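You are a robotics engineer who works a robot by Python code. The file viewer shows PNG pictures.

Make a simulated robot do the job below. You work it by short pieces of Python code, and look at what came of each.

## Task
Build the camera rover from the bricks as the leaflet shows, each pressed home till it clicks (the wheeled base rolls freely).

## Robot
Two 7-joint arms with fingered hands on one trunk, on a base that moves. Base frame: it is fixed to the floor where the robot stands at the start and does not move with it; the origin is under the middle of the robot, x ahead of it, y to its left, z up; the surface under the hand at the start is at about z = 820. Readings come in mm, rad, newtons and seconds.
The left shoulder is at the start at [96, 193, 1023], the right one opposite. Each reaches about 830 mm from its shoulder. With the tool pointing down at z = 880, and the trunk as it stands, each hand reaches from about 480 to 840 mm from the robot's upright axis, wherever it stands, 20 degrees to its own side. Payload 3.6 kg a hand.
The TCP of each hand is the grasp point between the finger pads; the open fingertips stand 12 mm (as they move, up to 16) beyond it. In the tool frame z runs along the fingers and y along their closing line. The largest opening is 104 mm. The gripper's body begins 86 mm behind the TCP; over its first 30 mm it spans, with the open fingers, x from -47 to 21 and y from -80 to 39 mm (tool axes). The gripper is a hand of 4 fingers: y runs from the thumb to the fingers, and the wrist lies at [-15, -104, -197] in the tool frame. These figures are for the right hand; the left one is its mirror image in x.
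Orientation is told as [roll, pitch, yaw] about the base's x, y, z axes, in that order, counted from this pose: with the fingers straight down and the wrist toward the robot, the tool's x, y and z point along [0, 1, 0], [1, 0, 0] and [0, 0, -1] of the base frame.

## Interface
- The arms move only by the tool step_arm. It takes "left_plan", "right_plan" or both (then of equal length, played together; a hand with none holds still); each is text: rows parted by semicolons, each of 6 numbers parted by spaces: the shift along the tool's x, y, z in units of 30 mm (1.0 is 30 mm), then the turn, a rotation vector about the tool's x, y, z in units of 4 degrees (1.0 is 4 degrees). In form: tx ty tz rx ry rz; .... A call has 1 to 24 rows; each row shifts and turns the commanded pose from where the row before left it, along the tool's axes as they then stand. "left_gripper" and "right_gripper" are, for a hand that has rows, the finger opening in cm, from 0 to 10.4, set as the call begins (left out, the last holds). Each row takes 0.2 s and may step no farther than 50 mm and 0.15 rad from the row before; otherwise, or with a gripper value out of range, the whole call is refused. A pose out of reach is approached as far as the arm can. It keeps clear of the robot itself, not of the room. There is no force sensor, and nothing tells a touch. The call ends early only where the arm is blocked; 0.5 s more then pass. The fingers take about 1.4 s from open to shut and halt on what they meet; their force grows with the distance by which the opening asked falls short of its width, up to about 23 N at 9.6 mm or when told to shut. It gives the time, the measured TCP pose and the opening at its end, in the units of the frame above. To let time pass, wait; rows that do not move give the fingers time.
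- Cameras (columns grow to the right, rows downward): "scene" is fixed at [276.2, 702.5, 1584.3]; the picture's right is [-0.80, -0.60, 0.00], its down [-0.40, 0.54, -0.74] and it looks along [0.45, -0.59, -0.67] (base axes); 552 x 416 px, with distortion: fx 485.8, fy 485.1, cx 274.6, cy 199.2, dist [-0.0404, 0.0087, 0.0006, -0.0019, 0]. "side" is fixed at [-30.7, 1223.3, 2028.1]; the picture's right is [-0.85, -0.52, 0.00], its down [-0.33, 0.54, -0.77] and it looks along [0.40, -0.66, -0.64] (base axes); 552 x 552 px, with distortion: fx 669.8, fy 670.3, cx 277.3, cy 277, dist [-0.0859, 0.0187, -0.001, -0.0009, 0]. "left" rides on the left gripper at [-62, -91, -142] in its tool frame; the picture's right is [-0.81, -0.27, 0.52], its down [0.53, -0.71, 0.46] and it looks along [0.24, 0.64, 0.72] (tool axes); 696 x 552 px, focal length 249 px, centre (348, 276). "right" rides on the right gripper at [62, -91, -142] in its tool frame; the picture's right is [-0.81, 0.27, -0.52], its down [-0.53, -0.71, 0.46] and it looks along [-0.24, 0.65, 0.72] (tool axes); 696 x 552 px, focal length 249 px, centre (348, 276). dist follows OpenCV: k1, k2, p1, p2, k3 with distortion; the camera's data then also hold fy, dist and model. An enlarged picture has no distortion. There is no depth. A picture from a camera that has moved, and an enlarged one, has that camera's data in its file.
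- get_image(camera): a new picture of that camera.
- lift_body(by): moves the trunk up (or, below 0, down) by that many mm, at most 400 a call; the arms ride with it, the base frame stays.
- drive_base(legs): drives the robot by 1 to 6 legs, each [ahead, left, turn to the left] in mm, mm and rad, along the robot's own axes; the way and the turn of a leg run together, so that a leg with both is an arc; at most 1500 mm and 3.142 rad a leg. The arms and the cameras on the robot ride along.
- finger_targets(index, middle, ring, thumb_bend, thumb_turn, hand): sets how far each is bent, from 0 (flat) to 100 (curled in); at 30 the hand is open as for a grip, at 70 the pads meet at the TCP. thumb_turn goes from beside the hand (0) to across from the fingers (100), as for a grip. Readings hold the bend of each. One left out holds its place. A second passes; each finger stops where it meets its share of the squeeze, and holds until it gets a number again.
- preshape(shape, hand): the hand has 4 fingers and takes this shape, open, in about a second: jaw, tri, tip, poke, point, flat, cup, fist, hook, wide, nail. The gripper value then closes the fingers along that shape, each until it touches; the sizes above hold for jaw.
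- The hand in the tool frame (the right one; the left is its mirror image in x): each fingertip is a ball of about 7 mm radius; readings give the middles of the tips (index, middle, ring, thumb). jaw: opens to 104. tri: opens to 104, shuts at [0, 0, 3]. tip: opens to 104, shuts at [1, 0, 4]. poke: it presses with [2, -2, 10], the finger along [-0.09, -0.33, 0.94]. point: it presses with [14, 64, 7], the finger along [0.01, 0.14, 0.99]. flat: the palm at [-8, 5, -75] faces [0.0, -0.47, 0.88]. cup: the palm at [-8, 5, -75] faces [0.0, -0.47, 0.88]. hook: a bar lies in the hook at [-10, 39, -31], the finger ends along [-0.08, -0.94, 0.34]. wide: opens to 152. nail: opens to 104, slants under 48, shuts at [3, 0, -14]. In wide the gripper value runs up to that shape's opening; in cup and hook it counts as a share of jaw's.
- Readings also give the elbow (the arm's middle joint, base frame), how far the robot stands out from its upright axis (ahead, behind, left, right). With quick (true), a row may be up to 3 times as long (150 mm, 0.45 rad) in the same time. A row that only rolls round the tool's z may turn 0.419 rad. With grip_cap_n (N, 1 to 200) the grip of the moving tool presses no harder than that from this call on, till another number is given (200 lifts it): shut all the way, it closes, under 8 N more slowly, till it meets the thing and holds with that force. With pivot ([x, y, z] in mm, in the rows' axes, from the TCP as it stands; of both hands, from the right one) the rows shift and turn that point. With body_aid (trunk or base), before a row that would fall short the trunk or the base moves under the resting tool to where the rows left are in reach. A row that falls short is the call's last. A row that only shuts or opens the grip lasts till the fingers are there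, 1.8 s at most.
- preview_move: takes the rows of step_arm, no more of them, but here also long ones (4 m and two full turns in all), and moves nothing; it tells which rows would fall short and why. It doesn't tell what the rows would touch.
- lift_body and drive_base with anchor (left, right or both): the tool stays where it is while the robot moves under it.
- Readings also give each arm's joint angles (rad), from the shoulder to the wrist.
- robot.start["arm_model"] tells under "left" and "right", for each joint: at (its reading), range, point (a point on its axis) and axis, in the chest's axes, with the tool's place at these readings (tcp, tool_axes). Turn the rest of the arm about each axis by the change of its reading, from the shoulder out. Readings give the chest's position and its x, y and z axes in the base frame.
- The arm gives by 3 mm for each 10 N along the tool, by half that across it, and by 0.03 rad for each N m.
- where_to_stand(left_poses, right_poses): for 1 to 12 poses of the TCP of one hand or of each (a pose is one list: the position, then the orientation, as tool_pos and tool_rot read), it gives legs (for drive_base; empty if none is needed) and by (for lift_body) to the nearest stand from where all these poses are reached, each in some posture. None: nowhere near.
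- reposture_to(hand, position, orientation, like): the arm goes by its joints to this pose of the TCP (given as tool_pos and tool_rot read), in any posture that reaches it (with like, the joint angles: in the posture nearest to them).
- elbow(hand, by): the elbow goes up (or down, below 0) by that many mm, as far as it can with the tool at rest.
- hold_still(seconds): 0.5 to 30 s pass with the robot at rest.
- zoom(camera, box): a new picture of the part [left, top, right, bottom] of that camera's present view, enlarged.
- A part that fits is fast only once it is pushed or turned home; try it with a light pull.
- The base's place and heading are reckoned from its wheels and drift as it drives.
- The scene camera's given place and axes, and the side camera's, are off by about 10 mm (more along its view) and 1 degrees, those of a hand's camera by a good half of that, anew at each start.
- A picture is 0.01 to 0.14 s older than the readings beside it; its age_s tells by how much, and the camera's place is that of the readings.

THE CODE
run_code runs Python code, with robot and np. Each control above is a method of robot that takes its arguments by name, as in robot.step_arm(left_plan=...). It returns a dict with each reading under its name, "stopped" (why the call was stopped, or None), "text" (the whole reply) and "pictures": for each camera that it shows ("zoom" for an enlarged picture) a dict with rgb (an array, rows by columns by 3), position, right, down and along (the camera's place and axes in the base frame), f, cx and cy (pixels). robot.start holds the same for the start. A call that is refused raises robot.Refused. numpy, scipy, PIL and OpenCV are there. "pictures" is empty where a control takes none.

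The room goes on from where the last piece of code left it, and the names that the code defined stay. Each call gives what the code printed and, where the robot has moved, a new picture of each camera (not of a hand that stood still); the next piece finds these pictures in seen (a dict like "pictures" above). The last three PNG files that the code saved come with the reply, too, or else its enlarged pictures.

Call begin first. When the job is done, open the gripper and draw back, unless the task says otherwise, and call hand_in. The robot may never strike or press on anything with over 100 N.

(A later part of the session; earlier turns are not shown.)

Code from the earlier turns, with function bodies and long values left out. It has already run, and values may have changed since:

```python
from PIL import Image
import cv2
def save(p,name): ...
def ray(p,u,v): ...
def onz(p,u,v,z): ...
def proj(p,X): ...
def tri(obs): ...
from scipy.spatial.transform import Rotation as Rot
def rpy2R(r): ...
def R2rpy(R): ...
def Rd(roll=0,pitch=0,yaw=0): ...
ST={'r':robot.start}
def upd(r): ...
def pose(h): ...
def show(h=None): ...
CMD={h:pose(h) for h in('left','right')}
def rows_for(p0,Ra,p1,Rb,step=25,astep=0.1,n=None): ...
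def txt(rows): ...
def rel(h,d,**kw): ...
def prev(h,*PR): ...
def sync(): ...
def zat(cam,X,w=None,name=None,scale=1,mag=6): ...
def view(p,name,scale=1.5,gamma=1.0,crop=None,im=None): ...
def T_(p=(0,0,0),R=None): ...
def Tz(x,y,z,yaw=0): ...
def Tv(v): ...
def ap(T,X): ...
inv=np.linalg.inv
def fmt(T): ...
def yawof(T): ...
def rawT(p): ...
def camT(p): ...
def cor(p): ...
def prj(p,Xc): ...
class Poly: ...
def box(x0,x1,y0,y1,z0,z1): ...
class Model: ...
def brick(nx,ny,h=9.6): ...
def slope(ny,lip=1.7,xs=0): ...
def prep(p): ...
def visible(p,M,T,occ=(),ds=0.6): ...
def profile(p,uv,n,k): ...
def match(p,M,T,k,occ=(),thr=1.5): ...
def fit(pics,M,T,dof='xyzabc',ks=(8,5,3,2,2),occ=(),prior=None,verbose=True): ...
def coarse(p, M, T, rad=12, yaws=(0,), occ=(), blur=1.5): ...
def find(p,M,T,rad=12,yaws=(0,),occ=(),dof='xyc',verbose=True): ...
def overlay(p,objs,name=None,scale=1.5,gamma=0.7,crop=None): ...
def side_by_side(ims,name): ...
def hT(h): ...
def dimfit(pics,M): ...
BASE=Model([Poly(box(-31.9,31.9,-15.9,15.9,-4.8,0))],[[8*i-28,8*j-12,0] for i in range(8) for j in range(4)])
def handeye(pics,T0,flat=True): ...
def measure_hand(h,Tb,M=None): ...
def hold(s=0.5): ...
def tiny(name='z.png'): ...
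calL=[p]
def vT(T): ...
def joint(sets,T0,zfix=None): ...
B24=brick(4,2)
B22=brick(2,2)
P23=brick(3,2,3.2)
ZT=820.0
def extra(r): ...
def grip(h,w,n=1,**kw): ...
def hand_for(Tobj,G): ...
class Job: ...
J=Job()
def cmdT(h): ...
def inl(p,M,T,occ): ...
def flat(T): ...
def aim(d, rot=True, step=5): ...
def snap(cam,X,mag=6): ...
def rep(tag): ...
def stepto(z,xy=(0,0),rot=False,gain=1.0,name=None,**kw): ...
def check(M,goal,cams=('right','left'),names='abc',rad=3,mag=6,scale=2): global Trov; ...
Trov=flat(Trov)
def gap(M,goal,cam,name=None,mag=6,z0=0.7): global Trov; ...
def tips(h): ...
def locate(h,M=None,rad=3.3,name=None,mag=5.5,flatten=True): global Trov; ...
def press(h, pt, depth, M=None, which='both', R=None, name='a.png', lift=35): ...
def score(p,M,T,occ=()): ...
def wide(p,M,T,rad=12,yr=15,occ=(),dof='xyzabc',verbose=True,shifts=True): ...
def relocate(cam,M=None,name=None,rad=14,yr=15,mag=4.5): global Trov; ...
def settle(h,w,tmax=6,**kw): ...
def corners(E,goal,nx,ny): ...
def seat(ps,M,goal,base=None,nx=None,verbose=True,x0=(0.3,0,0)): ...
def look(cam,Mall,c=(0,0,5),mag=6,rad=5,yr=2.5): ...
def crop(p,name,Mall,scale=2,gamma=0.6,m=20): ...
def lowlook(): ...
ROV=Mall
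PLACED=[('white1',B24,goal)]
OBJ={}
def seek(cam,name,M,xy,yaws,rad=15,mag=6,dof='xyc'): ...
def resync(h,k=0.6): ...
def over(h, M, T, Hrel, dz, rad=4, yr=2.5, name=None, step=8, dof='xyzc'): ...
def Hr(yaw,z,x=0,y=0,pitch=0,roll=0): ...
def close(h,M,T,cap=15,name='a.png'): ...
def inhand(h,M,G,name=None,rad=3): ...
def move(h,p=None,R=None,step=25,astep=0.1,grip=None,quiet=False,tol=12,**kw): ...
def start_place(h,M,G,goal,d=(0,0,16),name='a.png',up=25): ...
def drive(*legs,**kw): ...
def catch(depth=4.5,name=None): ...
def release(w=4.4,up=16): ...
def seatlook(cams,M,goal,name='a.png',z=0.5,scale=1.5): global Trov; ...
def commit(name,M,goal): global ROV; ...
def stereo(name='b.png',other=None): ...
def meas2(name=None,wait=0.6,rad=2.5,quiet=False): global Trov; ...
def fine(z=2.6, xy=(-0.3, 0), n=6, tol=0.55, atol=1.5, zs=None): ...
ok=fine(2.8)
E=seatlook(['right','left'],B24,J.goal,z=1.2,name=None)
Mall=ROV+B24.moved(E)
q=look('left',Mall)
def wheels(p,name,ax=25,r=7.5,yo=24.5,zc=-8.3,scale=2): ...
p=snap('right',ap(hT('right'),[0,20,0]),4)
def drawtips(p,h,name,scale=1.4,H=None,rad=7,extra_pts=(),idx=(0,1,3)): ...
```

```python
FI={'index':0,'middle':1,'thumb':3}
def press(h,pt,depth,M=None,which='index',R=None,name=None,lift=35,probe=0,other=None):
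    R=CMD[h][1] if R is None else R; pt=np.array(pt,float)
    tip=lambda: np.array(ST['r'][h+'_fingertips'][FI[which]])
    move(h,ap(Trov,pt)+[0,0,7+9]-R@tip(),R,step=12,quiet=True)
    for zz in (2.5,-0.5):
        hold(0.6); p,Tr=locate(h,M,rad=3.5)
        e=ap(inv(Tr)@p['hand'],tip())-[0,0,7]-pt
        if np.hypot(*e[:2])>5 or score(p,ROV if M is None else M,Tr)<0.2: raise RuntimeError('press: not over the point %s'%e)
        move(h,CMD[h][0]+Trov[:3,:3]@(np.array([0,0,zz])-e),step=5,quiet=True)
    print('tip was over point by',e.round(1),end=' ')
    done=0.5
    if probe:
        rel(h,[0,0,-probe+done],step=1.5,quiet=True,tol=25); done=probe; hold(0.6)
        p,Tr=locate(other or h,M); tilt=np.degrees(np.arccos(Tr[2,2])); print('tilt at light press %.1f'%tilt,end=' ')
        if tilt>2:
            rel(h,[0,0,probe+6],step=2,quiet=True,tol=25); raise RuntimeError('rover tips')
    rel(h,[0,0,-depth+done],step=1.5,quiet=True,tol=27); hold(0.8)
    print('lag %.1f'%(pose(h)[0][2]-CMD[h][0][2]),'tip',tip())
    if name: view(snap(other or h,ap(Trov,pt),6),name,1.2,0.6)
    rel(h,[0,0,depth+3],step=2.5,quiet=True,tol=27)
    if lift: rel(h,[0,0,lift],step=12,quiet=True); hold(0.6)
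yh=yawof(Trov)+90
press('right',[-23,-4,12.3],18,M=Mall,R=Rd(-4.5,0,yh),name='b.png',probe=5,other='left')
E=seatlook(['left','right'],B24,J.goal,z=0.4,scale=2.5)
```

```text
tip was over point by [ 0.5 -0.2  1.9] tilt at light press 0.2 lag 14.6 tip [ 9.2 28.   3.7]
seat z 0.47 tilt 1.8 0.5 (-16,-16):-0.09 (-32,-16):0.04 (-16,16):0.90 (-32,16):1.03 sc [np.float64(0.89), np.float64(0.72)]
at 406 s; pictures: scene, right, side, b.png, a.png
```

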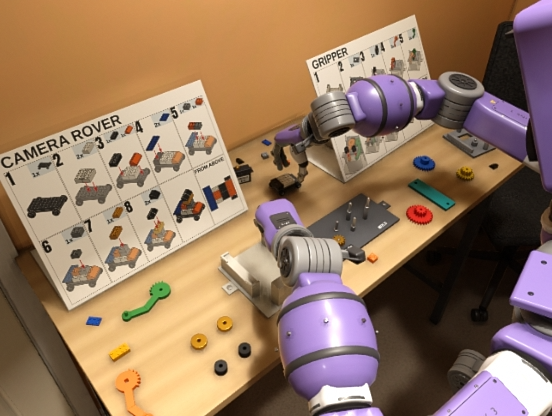

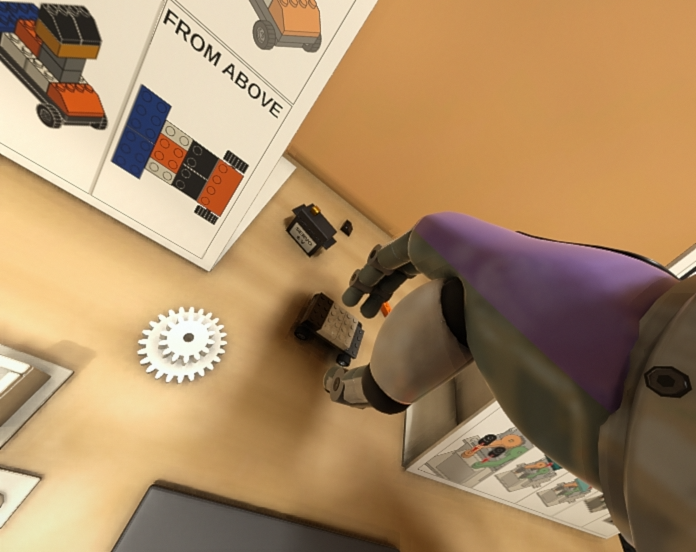

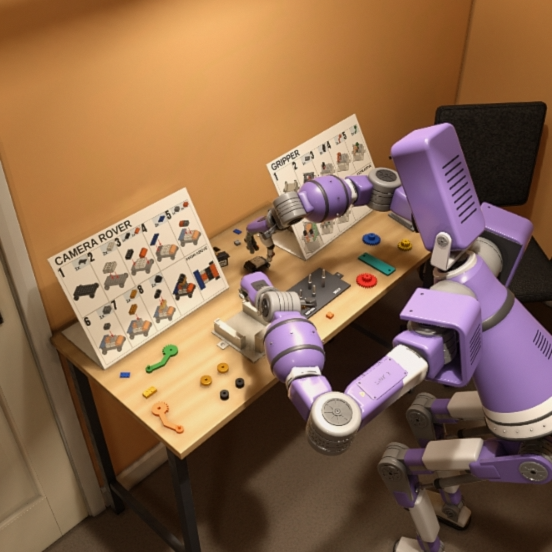

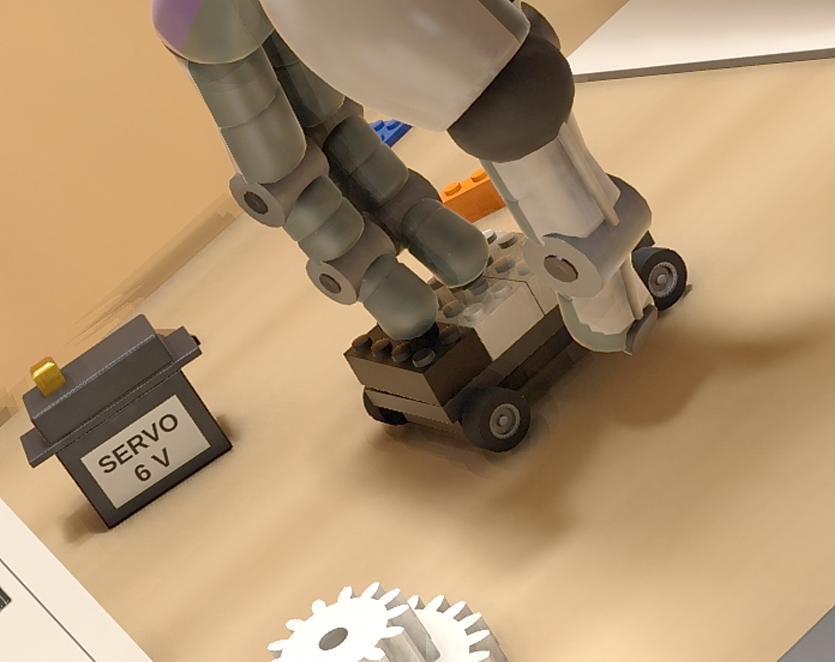

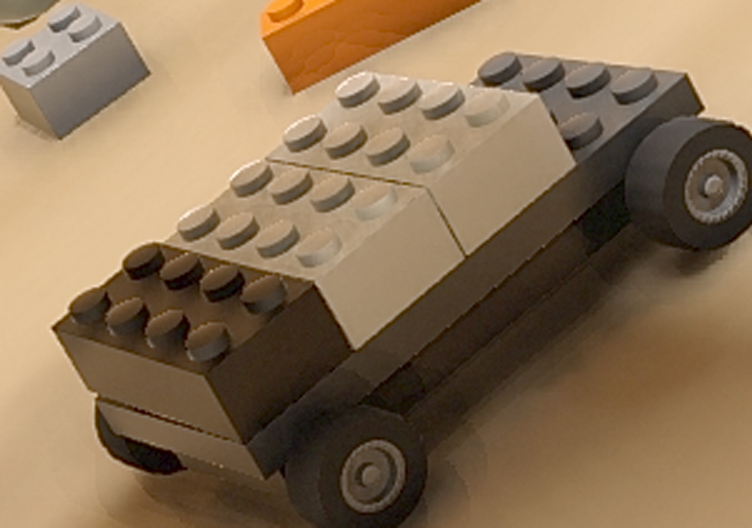

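```python
Mall=ROV+B24.moved(E)
press('right',[-23.3,4,11.9],19,M=Mall,R=Rd(-4.5,0,yawof(Trov)+90),probe=5,other='left')
E=seatlook(['left','right'],B24,J.goal,z=0.2,scale=2.5)
```

```text
tip was over point by [-0.3  0.7  3.2] tilt at light press 0.3 lag 14.8 tip [ 8.7 27.   3.7]
seat z 0.03 tilt -0.4 0.0 (-16,-16):0.14 (-32,-16):0.15 (-16,16):-0.09 (-32,16):-0.08 sc [np.float64(0.85), np.float64(0.71)]
at 418 s; pictures: scene, right, side, a.png
```

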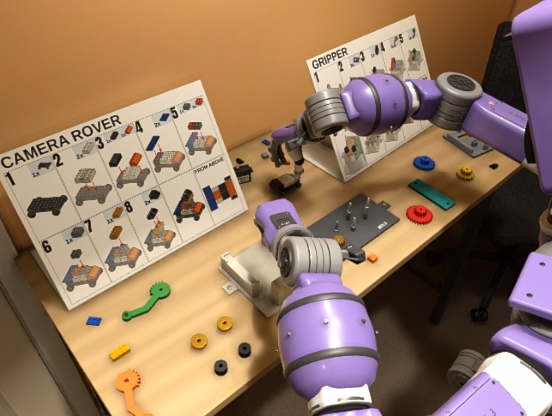

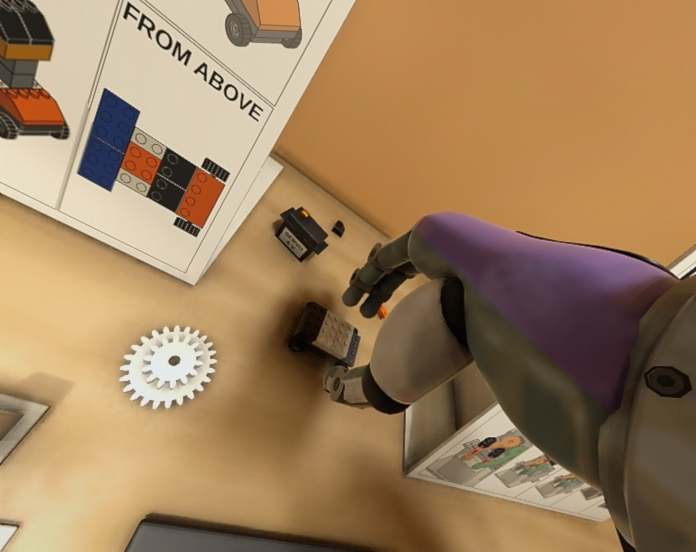

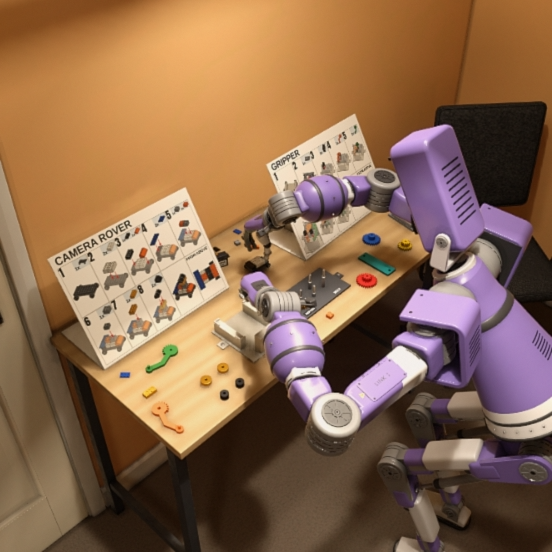

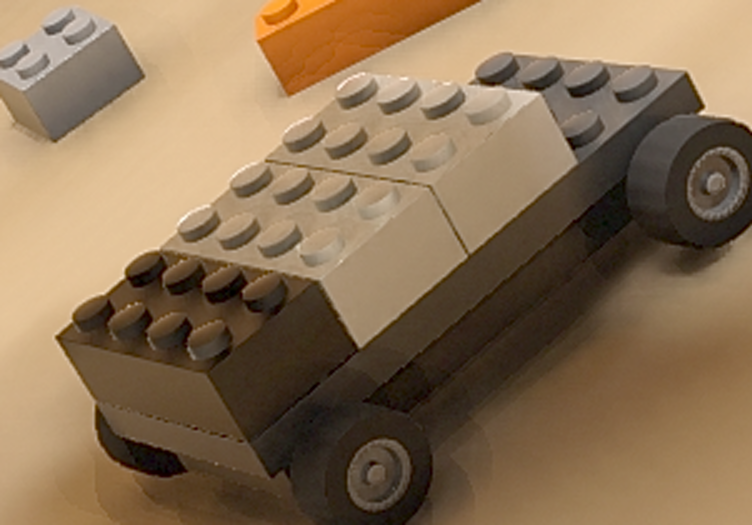

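```python
Mall=ROV+B24.moved(J.goal)
press('right',[-23.3,-2.5,11.3],18,M=Mall,R=Rd(-4.5,0,yawof(Trov)+90))
relocate('right',Mall,rad=6,yr=7.5)
move('right',[700,-70,960],Rd(yaw=-10),quiet=True); move('right',[600,-230,1000],Rd(yaw=0),quiet=True); resync('right')
move('left',[690,70,915],Rd(0,-35,-25),quiet=True); resync('left'); lowlook()
p=look('left',Mall)
def audit(ps,extra=()):
    L=PLACED+list(extra)
    for i,(n,M,g) in enumerate(L):
        base=BASE
        for j,(n2,M2,g2) in enumerate(L):
            if j!=i: base=base+M2.moved(g2)
        print(n,end=' '); seat(ps,M,g,base,x0=(0.1,0,0))
audit([p],[('black',B24,J.goal)]); crop(p,'a.png',Mall,2.0,0.5)
```

```text
tip was over point by [ 0.1 -0.6  3.1] lag 15.8 tip [ 8.4 29.5  3.8]
wide: xyz 780.09 -40.31 836.22 rpy -0.29 0.03 -106.42 score 0.73
white1 seat z 0.01 tilt 0.0 0.3 (16,-16):-0.02 (0,-16):0.05 (16,16):-0.02 (0,16):0.05 sc [np.float64(0.87)]
white2 seat z -0.01 tilt 0.0 -0.4 (-0,-16):0.03 (-16,-16):-0.08 (-0,16):0.05 (-16,16):-0.06 sc [np.float64(0.91)]
black seat z 0.03 tilt -0.3 0.1 (-16,-16):0.10 (-32,-16):0.14 (-16,16):-0.08 (-32,16):-0.04 sc [np.float64(0.75)]
at 438 s; pictures: scene, right, left, side, a.png
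```

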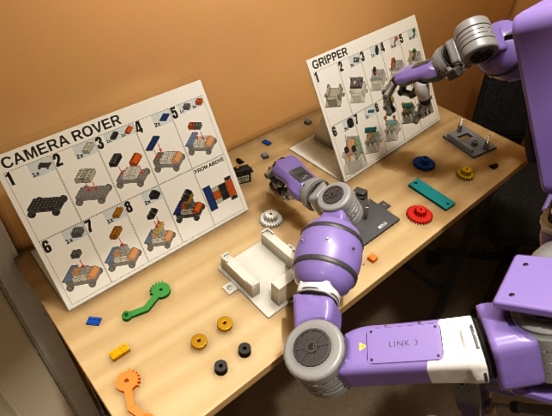

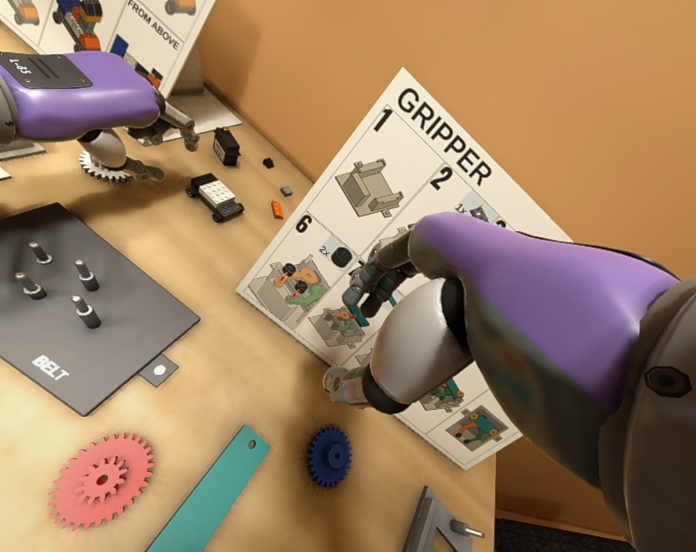

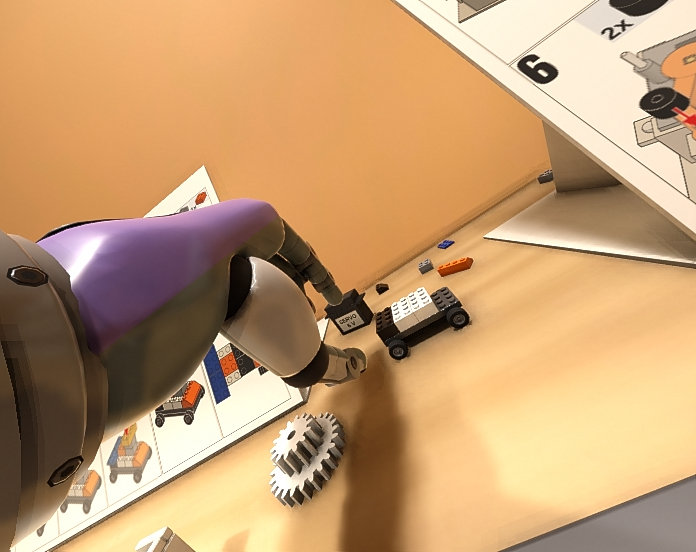

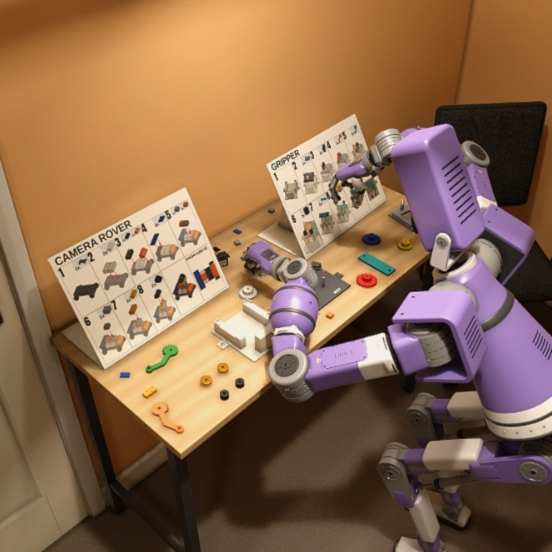

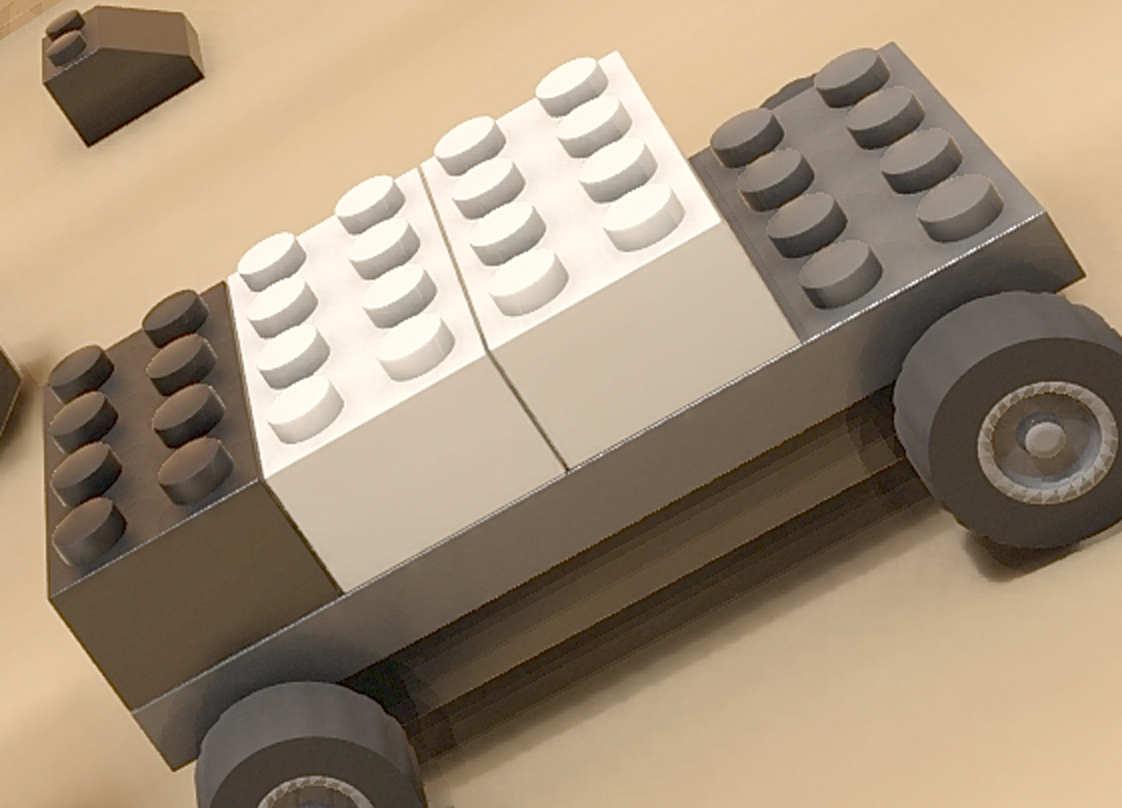

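```python
commit('black',B24,J.goal); Trov=flat(p['Tr'])
def full(cam):
    p=robot.get_image(camera=cam)['pictures'][cam];p['cam']=cam;return p
def zbox(cam,box):
    q=robot.zoom(camera=cam,box=box)['pictures']['zoom'];q['cam']=cam;return q
v1=zbox('left',[348,20,696,296]); v2=zbox('right',[150,40,498,316])
view(v1,'a.png',1.5,0.8); view(v2,'b.png',1.5,0.8)
ps=snap('left',[925,-45,825],6)
best=[]
for lip in(1.7,3,3.8,4.5):
    M=slope(2,lip); T=find(ps,M,Tz(925,-45,ZT,-90),14,np.arange(-40,41,5),dof='xyc',verbose=False); best.append((round(score(ps,M,T),2),lip,fmt(T)))
print(best)
```

```text
[(np.float64(0.65), 1.7, 'xyz 926.57 -46.33 820.00 rpy 0.00 0.00 -106.39'), (np.float64(0.75), 3, 'xyz 926.58 -46.30 820.00 rpy 0.00 0.00 -106.31'), (np.float64(0.78), 3.8, 'xyz 926.26 -46.24 820.00 rpy 0.00 0.00 -106.22'), (np.float64(0.72), 4.5, 'xyz 926.40 -46.26 820.00 rpy 0.00 0.00 -106.16')]
at 438 s; pictures: a.png, b.png
```

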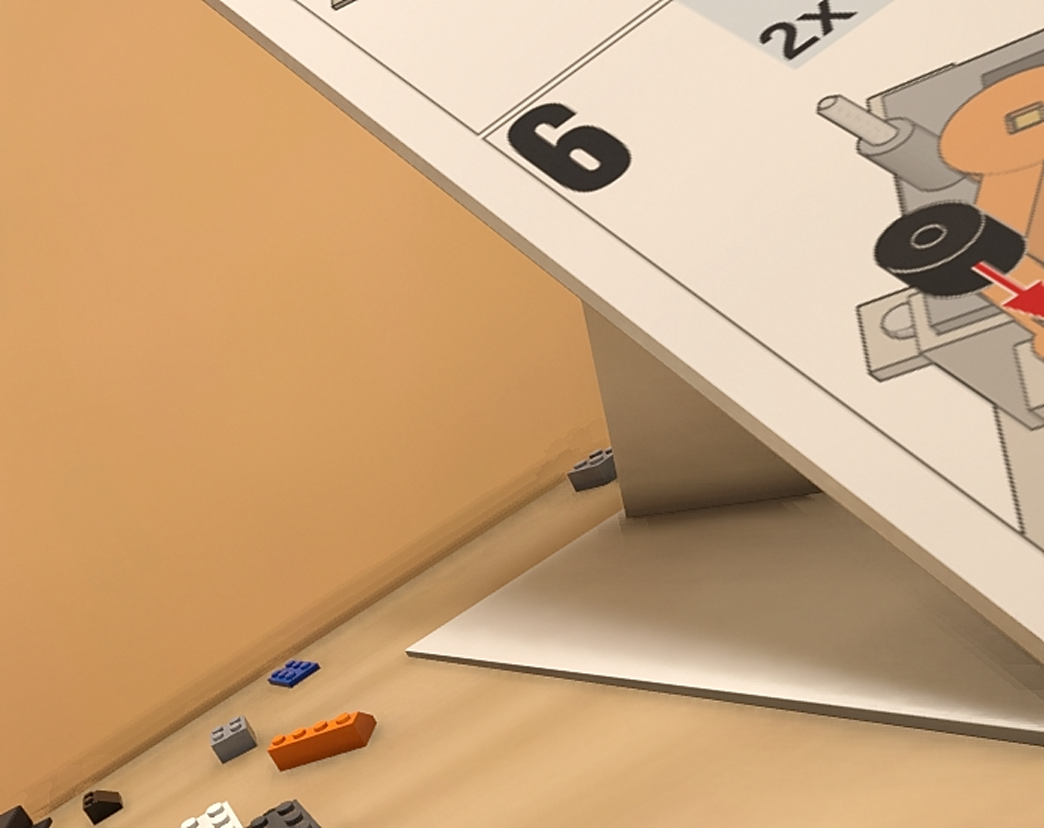

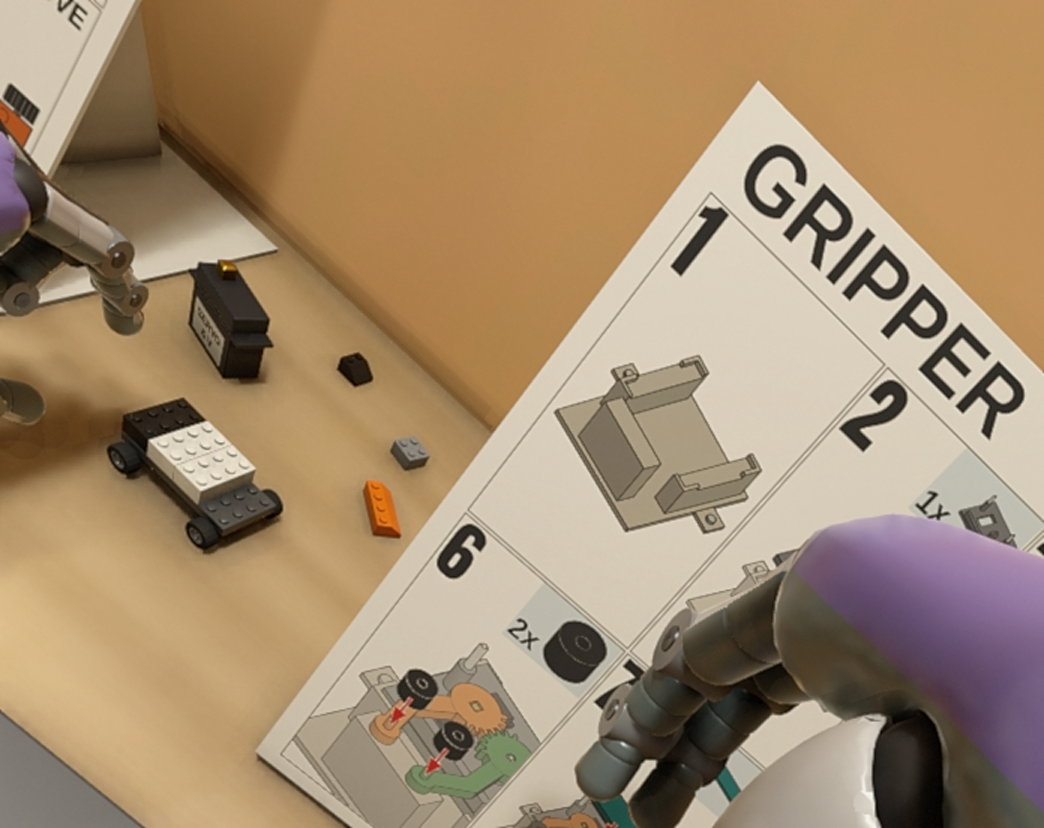

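```python
SL4=slope(4,3.6);SL2=slope(2,3.6)
def px(x,y,s=1.5): return ((x+.5)/s-.5,(y+.5)/s-.5)
c1,c2=cor(v1),cor(v2)
def oz(c,x,y,z,s=1.5): return onz(c,*px(x,y,s),z).round(1)
print('foot corner',oz(c1,407,656,820),'foot edge',oz(c1,1040,744,820),'back',oz(c1,623,512,823))
print('strut',oz(c1,626,517,823),oz(c1,818,492,823))
print('table back',oz(c1,50,815,820),oz(c1,565,480,820),oz(c2,175,140,820),oz(c2,490,428,820))
J6=tri([(c1,*px(483,135)),(c2,*px(468,512))]);print('junction',J6)
BL=oz(c2,257,755,822);print('BL',BL,'rover foot',oz(c2,277,251,821),'servo',oz(c2,222,378,820),oz(c2,258,379,820))
print('grey2',oz(c1,590,470,826))
vv=zbox('right',[0,0,696,552]); print(oz(cor(vv),463,470,822,1))
vL=full('left'); cL=cor(vL)
print('rover leaflet TR',tri([(cL,204,166),(cor(calL[-1]),*proj(cor(calL[-1]),[970,42,1080])[0])]))
tiny()
```

```text
foot corner [ 861.3 -167.5  820. ] foot edge [ 683.3 -135.7  820. ] back [ 841.4 -252.6  823. ]
strut [ 836.2 -247.5  823. ] [ 772.3 -235.7  823. ]
table back [981.9 -26.5 820. ] [ 920.9 -314.   820. ] [1017.   128.1  820. ] [ 963.8 -131.2  820. ]
junction (array([ 736.89465256, -155.81016953,  945.04738426]), [np.float64(0.43731119667193713), np.float64(0.4373111966721154)])
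BL [ 671.8 -135.4  822. ] rover foot [982.8  37.3 821. ] servo [856.6  -4.3 820. ] [872.4 -16.  820. ]
grey2 [ 893.  -299.8  826. ]
[ 596.2 -544.5  822. ]
rover leaflet TR (array([ 895.43601423,   42.97915058, 1062.98462615]), [np.float64(1.1728460662587676), np.float64(1.1728460662588456)])
at 438 s; pictures: z.png
```

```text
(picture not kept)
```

```python
TH=-10.5; TT=Tz(0,0,0,TH)   # table frame (u into the table, v to the left)
def uv_(X): return ap(inv(TT),X)
def boxT(T,lo,hi): return (inv(T),np.array(lo,float),np.array(hi,float))
def leaf(u0,v0,v1):
    Tl=TT@T_((u0,0,822),Rot.from_euler('y',28.8,degrees=True).as_matrix())
    return boxT(Tl,(-1,v0,0),(6,v1,303))
WALL=975
ENV={'gleaf':leaf(685,-430,-9),'gfoot':boxT(TT,(685,-430,820),(878,-8,824)),'gstrut':boxT(TT,(780,-350,820),(869,-90,1075)),
 'rleaf':leaf(783,216,640),'rfoot':boxT(TT,(783,215,820),(976,640,824)),'wall':boxT(TT,(WALL,-1500,0),(WALL+100,1500,2500)),
 'servo':boxT(TT,(840,138,820),(866,200,865)),'gear':boxT(TT,(690,172,820),(752,236,842)),
 'board':boxT(TT,(525,-5,820),(645,185,826)),'pegs':boxT(TT,(555,45,820),(615,160,880)),'fixture':boxT(TT,(525,250,820),(690,400,875)),
 'table':boxT(TT,(445,-500,780),(970,690,820))}
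def handspheres(h,o=44):
    t=o/2+7.5
    S_=[('itip',0,t,3,7),('i2',2,t+8,-18,10),('i3',5,t+13,-42,11),('i4',8,38,-65,12),('kn',8,35,-88,15),
        ('ttip',0,-t,3,7),('t2',0,-t-7,-18,12),('t3',0,-t/2-28,-50,16),('t4',0,-45,-72,22),('t5',0,-42,-95,26),
        ('m1',-10,28,-42,14),('m2',-28,26,-48,14),('m3',-10,36,-70,14),('m4',-31,34,-78,15),('m5',-10,5,-38,11),('m6',-27,2,-46,11),
        ('p1',-12,12,-102,33),('p2',-13,-30,-122,36),('p3',-15,-65,-158,44),('wrist',-15,-104,-197,66),('cam',64,-96,-148,28),('brk',35,-85,-155,20)]
    n=[s[0] for s in S_];A=np.array([s[1:] for s in S_],float)
    if h=='left':A[:,0]*=-1
    return n,A[:,:3],A[:,3]
def sdist(b,P):
    Q=ap(b[0],P);d=np.maximum(b[1]-Q,Q-b[2]);return np.linalg.norm(np.maximum(d,0),axis=1)+np.minimum(d.max(1),0)
def clear(h,H,o=44,elbow=None,k=3,skip=(),rover=True):
    n,C,r=handspheres(h,o);P=ap(H,C);n=list(n)
    if elbow is not None:
        w=P[n.index('wrist')]
        for f in(0.2,0.4,0.6,0.8,1): P=np.vstack([P,w+f*(np.array(elbow)-w)]);r=np.r_[r,68];n.append('arm%.1f'%f)
    env=dict(ENV)
    if rover: env['rover']=boxT(flat(Trov),(-32,-24,-15),(32,24,ROV.studs[:,2].max()+2))
    out=[]
    for name,b in env.items():
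        if name in skip: continue
        d=sdist(b,P)-r
        if name=='table': d[[n.index('itip'),n.index('ttip')]]=99
        i=d.argmin();out.append((round(float(d[i]),1),name,n[i]))
    out.sort();return out[:k]
def Hlean(T,yaw,z,lean=0,pitch=0,x=0,y=0):
    # hand over object frame T; tips' middle (tool 0,0,3.5) at height z-3.5; lean about the closing line
    R=Rot.from_euler('z',yaw,degrees=True).as_matrix()@Rd(lean,pitch,0)
    return T@T_(np.array([x,y,z-3.5])-R@[0,0,3.5],R)
T=OBJ['oslope']; print(uv_(T[:3,3]),uv_(Trov[:3,3]))
for h,el in(('right',[480,-250,1100]),('left',[480,250,1080])):
    for lean in(0,-15,-25,-35,-45):
        print(h,lean,clear(h,Hlean(T,90,11.5,lean,x=-2),elbow=el,k=4))
```

```text
[843.22245073  41.97394916 820.        ] [772.55728056 105.02929636 836.22000807]
right 0 [(-54.5, 'gleaf', 'wrist'), (-20.6, 'gstrut', 'wrist'), (17.5, 'table', 't2'), (22.5, 'gfoot', 'ttip')]
right -15 [(-22.4, 'gleaf', 'p3'), (16.8, 'table', 't2'), (21.4, 'gstrut', 'wrist'), (22.6, 'gfoot', 'ttip')]
right -25 [(-2.6, 'gleaf', 'p3'), (15.5, 'table', 't2'), (22.6, 'gfoot', 'ttip'), (35.5, 'servo', 'i4')]
right -35 [(13.6, 'table', 't2'), (17.1, 'gleaf', 'p3'), (22.7, 'gfoot', 'ttip'), (27.4, 'servo', 'i4')]
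right -45 [(11.2, 'table', 't2'), (21.7, 'rover', 't4'), (21.9, 'pegs', 'cam'), (21.9, 'servo', 'i4')]
left 0 [(-34.7, 'gleaf', 'wrist'), (-9.0, 'gstrut', 'cam'), (17.5, 'table', 't2'), (22.5, 'gfoot', 'ttip')]
left -15 [(-23.3, 'gleaf', 'brk'), (16.8, 'table', 't2'), (18.3, 'gstrut', 'cam'), (18.4, 'rover', 'm6')]
left -25 [(-24.7, 'gleaf', 'cam'), (9.4, 'rover', 'm6'), (15.5, 'table', 't2'), (22.6, 'gfoot', 'ttip')]
left -35 [(-7.5, 'gleaf', 'cam'), (1.3, 'rover', 'm6'), (13.6, 'table', 't2'), (22.7, 'gfoot', 'ttip')]
left -45 [(-2.8, 'rover', 'm6'), (10.6, 'table', 'm2'), (12.3, 'gleaf', 'cam'), (21.2, 'servo', 'm3')]
at 438 s; pictures: none, as the robot has not moved
```

```python
def pathclear(h,Hs,o=44,skip=(),rover=True):
    H0=cmdT(h);worst=(1e9,)
    for H in Hs:
        rv=Rot.from_matrix(H0[:3,:3].T@H[:3,:3]).as_rotvec()
        for f in np.linspace(0,1,15)[1:]:
            Hf=T_(H0[:3,3]+f*(H[:3,3]-H0[:3,3]),H0[:3,:3]@Rot.from_rotvec(rv*f).as_matrix())
            c=clear(h,Hf,o,k=1,skip=skip,rover=rover)[0]
            if c[0]<worst[0]:worst=c+(Hf[:3,3].round().tolist(),)
        H0=H
    return worst
def go(h,*Hs,minc=8,o=44,step=22,skip=(),rover=True,**kw):
    w=pathclear(h,Hs,o,skip,rover)
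    if w[0]<minc: raise RuntimeError('path too tight %s'%(w,))
    for H in Hs:
        move(h,H[:3,3],H[:3,:3],step=step,quiet=True,**kw); resync(h,0.5)
    print(h,'at',pose(h)[0],'path min',w[:3],'now',clear(h,hT(h),o,ST['r'][h+'_elbow'],2,skip,rover),'q',np.round(ST['r'][h+'_joint angles'],1))
def HP(x,y,z,roll=0,pitch=0,yaw=0): return T_((x,y,z),Rd(roll,pitch,yaw))
def up(H,dz): return T_((0,0,dz))@H
go('left',HP(690,70,925,0,-30,-25),HP(620,300,1000,0,0,-10))
upd(robot.preshape(shape='tip',hand='right')); hold(1.0); settle('right',4.4)
Hrel=Hlean(np.eye(4),90,11.2,-38,x=-3)
T=OBJ['oslope']; Hg=T@Hrel
prev('right',([700,-20,960],Rd(-20,0,20)),(Hg[:3,3]+[0,0,50],Hg[:3,:3]),(Hg[:3,3],Hg[:3,:3]))
go('right',HP(680,-20,960,-20,0,20),up(Hg,50))
```

```text
left at [ 619.1  299.4 1000.9] path min (15.0, 'gear', 'ttip') now [(99.0, 'table', 'itip'), (116.1, 'fixture', 'ttip')] q [ 2.2  1.2 -1.   1.9  1.5 -1.5  0.5]
opening 43.3 tips [[0.8, 28.3, 4.2], [-0.1, -30.1, 2.4]]
every row is in reach
right fingertips at the last pose, as now bent (base frame): [[859.0, -92.0, 827.0], [818.0, -93.0, 873.0], [820.0, -101.0, 889.0], [812.0, -128.0, 828.0]]
right at [ 833.2 -108.5  881. ] path min (31.3, 'gleaf', 't4') now [(30.5, 'gleaf', 't4'), (51.0, 'servo', 'i3')] q [ 2.3  0.4 -1.7  1.4  0.9 -1.   0.3]
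at 452 s; pictures: scene, right, left, side
```

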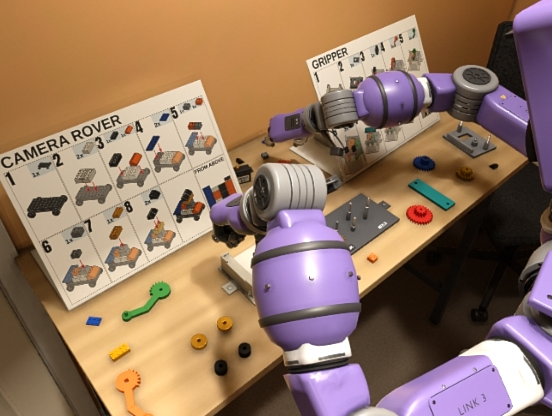

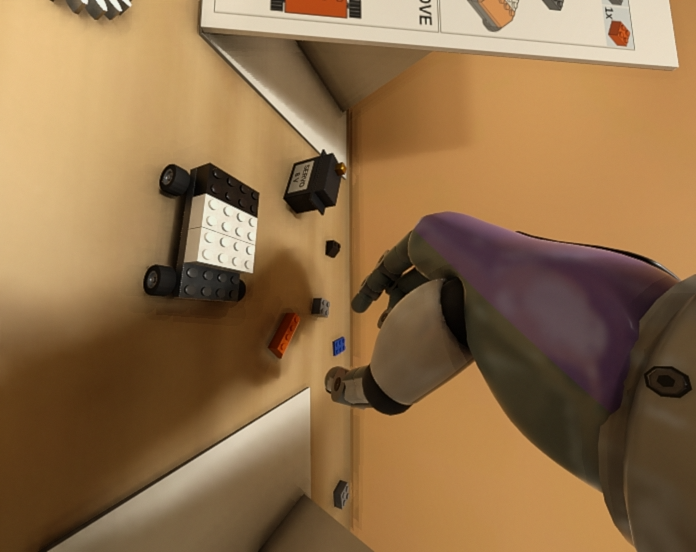

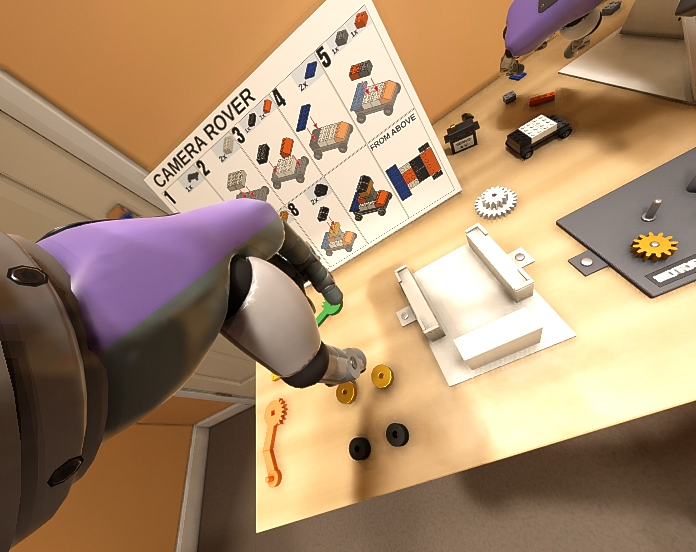

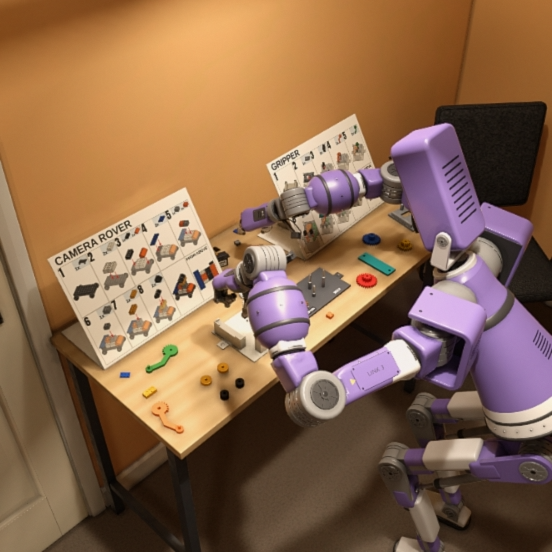

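```python
hold(0.5)
ims=[seek('right','grey2',B22,(893,-298),np.arange(-45,45,5),rad=10),seek('right','bslope1',SL2,(926,-46),np.arange(-125,-85,5),rad=8),seek('right','grey1',B22,(889,-103),np.arange(-45,45,5),rad=8),seek('right','blue1',P23,(923,-155),np.arange(-25,15,5),rad=8)]
side_by_side(ims,'a.png')
T=over('right',SL4,T,Hrel,14,rad=6,yr=5)
T=over('right',SL4,T,Hrel,4,name='b.png',step=4)
view(snap('left',T[:3,3]+[-30,0,60],3),'c.png',1.3,0.7)
```

```text
grey2 xyz 890.69 -301.75 820.00 rpy 0.00 0.00 -4.44 score 0.71
bslope1 xyz 928.17 -46.79 820.00 rpy 0.00 0.00 -106.66 score 0.66
grey1 xyz 891.02 -102.11 820.00 rpy 0.00 0.00 -27.05 score 0.80
blue1 xyz 925.01 -154.40 820.00 rpy 0.00 0.00 -6.89 score 0.75
brick xyz 839.00 -111.06 819.26 rpy 0.00 0.00 -52.08 score 0.75 hand in brick [-6.   0.3 61.9]
brick xyz 838.25 -112.03 820.28 rpy 0.00 0.00 -52.02 score 0.74 hand in brick [-5.4 -0.7 23.8]
at 456 s; pictures: scene, right, side, a.png, b.png, c.png
```

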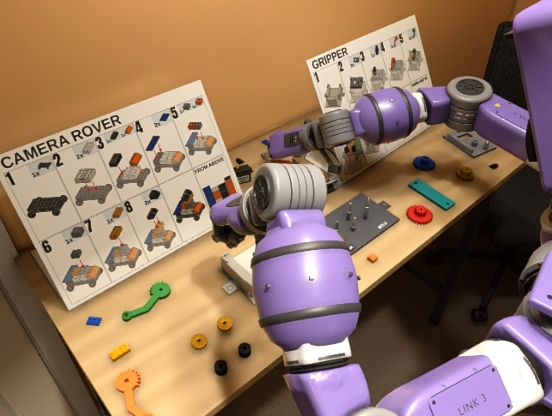

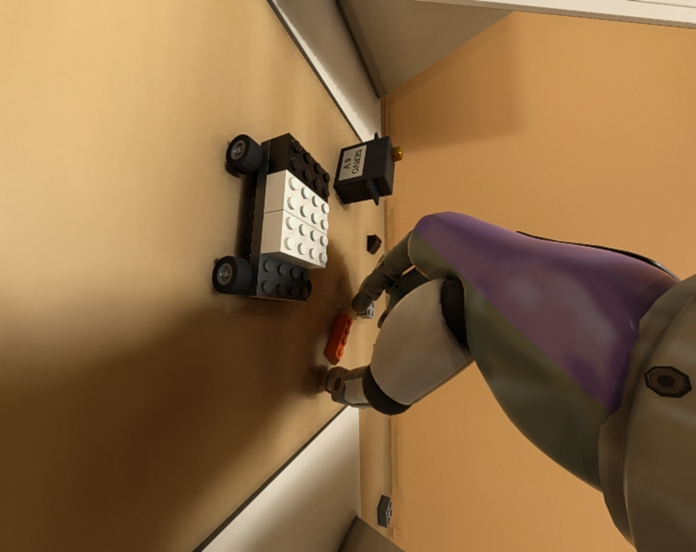

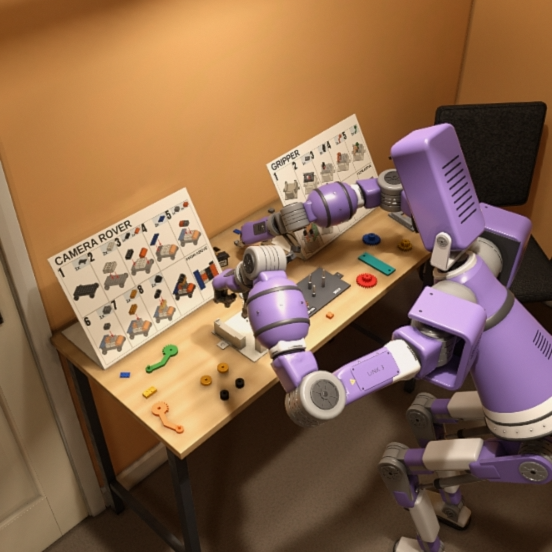

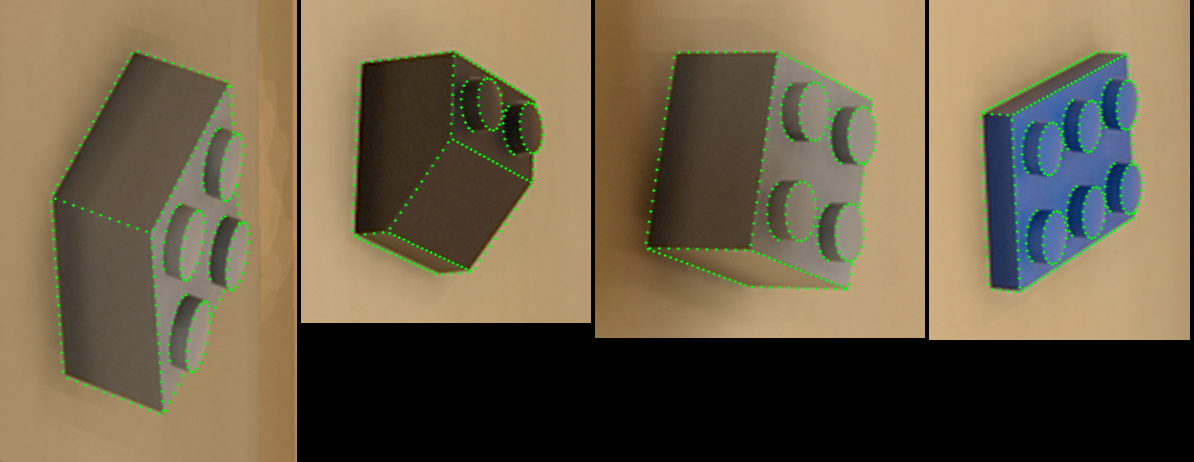

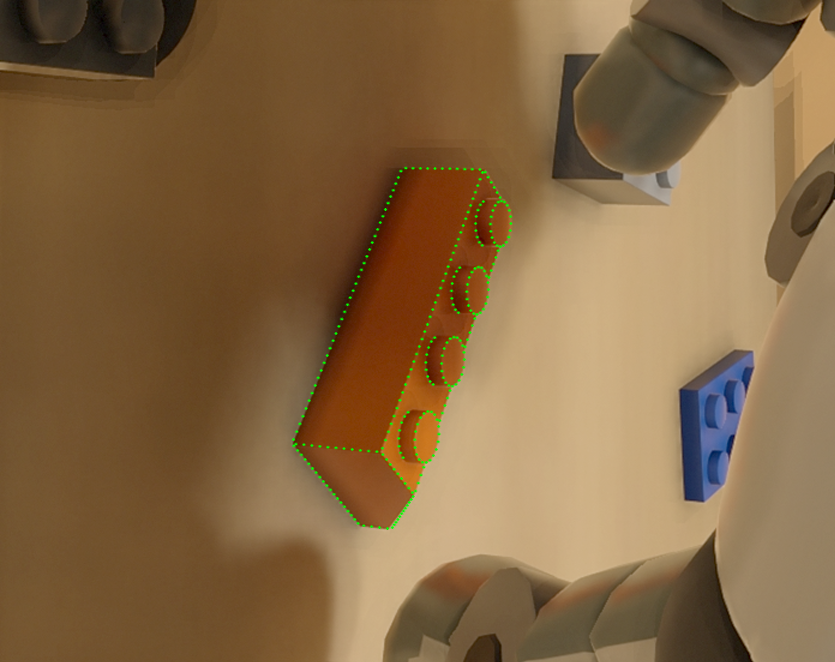

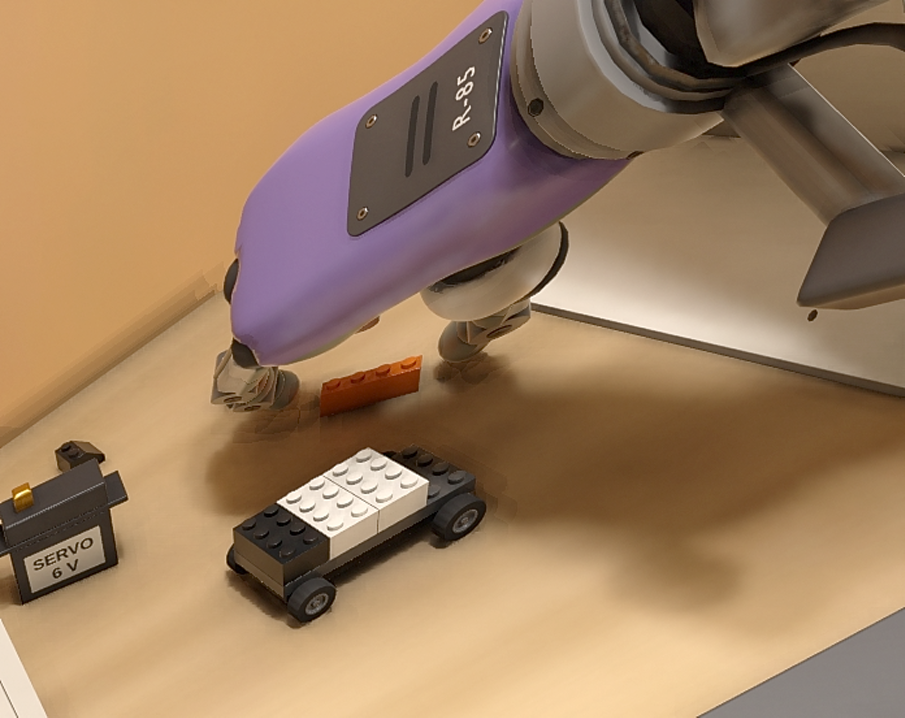

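```python
T=over('right',SL4,T,Hrel,0,step=2)
G=close('right',SL4,T,cap=12,name=None)
rel('right',[0,0,45],step=8); G=inhand('right',SL4,G,'a.png')
for yy in(-105,-90,-75):
    Tst=Tz(702,-40,ZT,yy); print(yy,clear('right',Tst@inv(G),32))
```

```text
brick xyz 838.35 -112.07 819.39 rpy 0.00 0.00 -52.01 score 0.75 hand in brick [-5.2  0.6 13.8]
opening 25.5 tips [[-0.2, 18.6, 3.7], [-0.6, -22.3, 2.9]]
in hand xyz 2.73 0.12 12.25 rpy -179.42 -38.04 178.72 score 0.70
right at [ 833.9 -109.6  875.3] err [ 0.  -0.1 -0.3] [ 0.2 -0.2  0.1] open 27.8
in hand xyz 3.23 0.17 12.56 rpy -178.93 -38.69 179.95 score 0.73 open 27.8
-105 [(6.7, 'fixture', 'cam'), (7.1, 'rover', 'i3'), (14.1, 'table', 'i2')]
-90 [(9.5, 'pegs', 't4'), (13.6, 'rover', 'i2'), (14.1, 'table', 'i2')]
-75 [(1.0, 'pegs', 't4'), (14.1, 'table', 'i2'), (15.3, 'board', 't2')]
at 462 s; pictures: scene, right, side, a.png
```

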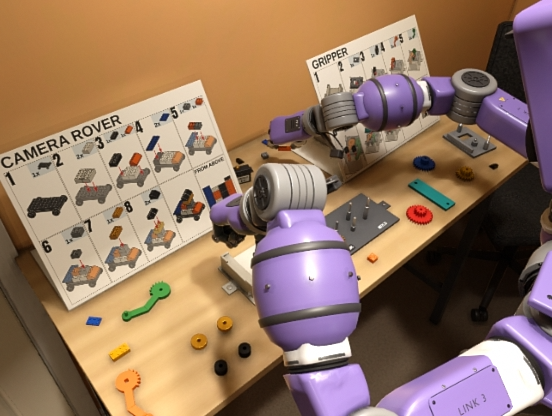

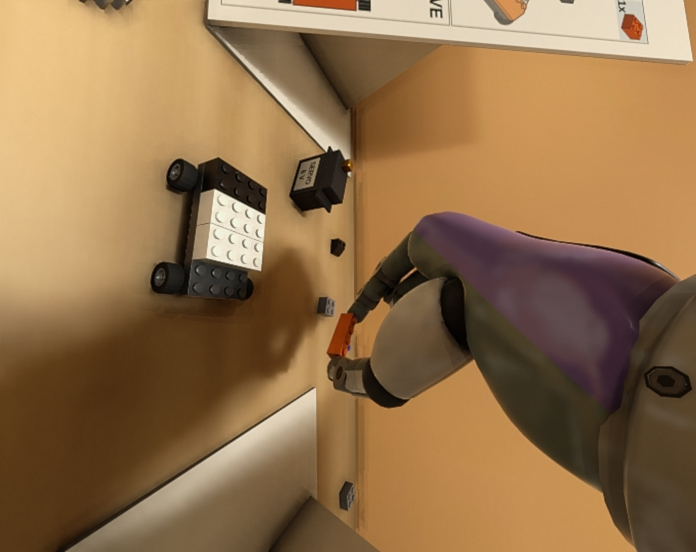

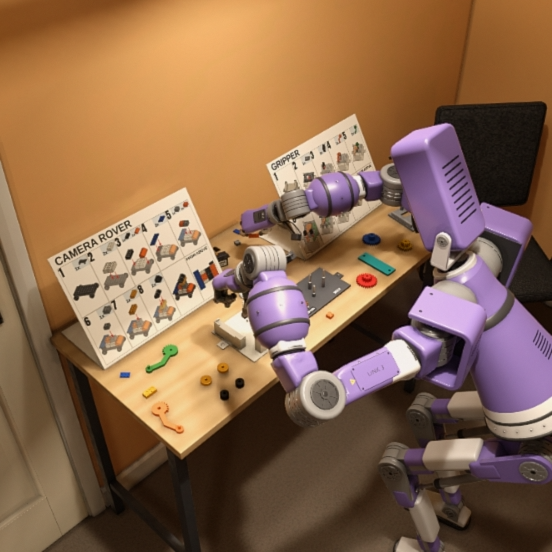

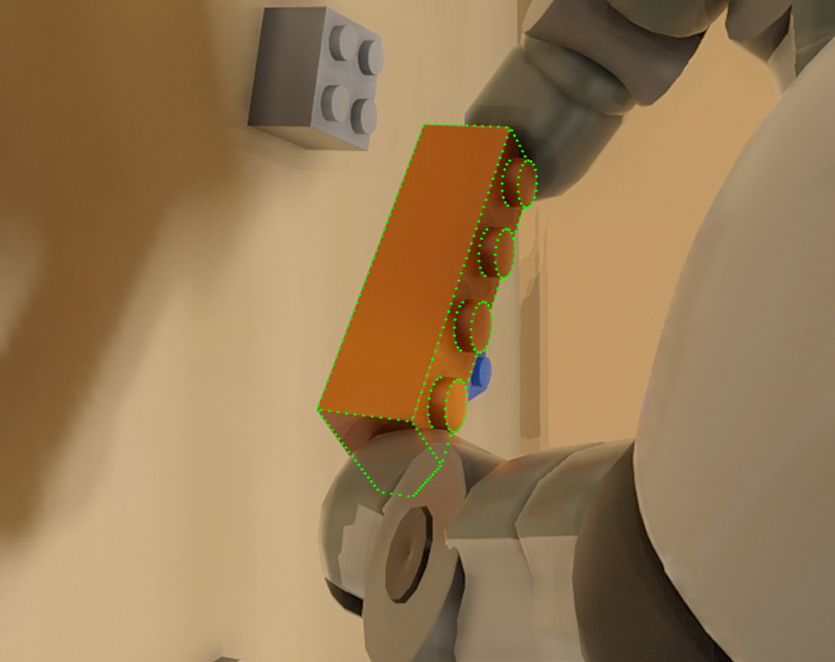

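```python
res=[]
for x in range(680,760,8):
    for y in range(-100,10,8):
        for yy in(-120,-105,-90,-75):
            Tst=Tz(x,y,ZT,yy)
            a=clear('right',Tst@inv(G),44,k=1,skip=('table',))[0]; b=clear('right',Tst@Hlean(np.eye(4),90,11.2,0,x=-3),44,k=1,skip=('table',))[0]
            res.append((min(a[0],b[0]),x,y,yy,a,b))
res.sort(reverse=True)
for r_ in res[:5]:print(r_)
print('direct',clear('right',flat(Trov)@Tz(24,0,0,0)@inv(G),32,rover=False))
```

```text
(7.8, 704, -20, -90, (7.8, 'pegs', 't4'), (8.1, 'rover', 'i2'))
(6.8, 688, -68, -105, (6.8, 'rover', 'i3'), (7.9, 'board', 'ttip'))
(6.5, 704, -12, -90, (6.5, 'fixture', 'cam'), (10.3, 'rover', 'i2'))
(6.4, 688, -60, -105, (6.9, 'board', 'ttip'), (6.4, 'board', 'ttip'))
(6.3, 696, -36, -105, (6.3, 'fixture', 'cam'), (8.6, 'rover', 'i2'))
direct [(23.8, 'fixture', 'cam'), (27.2, 'servo', 'i4'), (30.3, 'table', 'i2')]
at 462 s; pictures: none, as the robot has not moved
```

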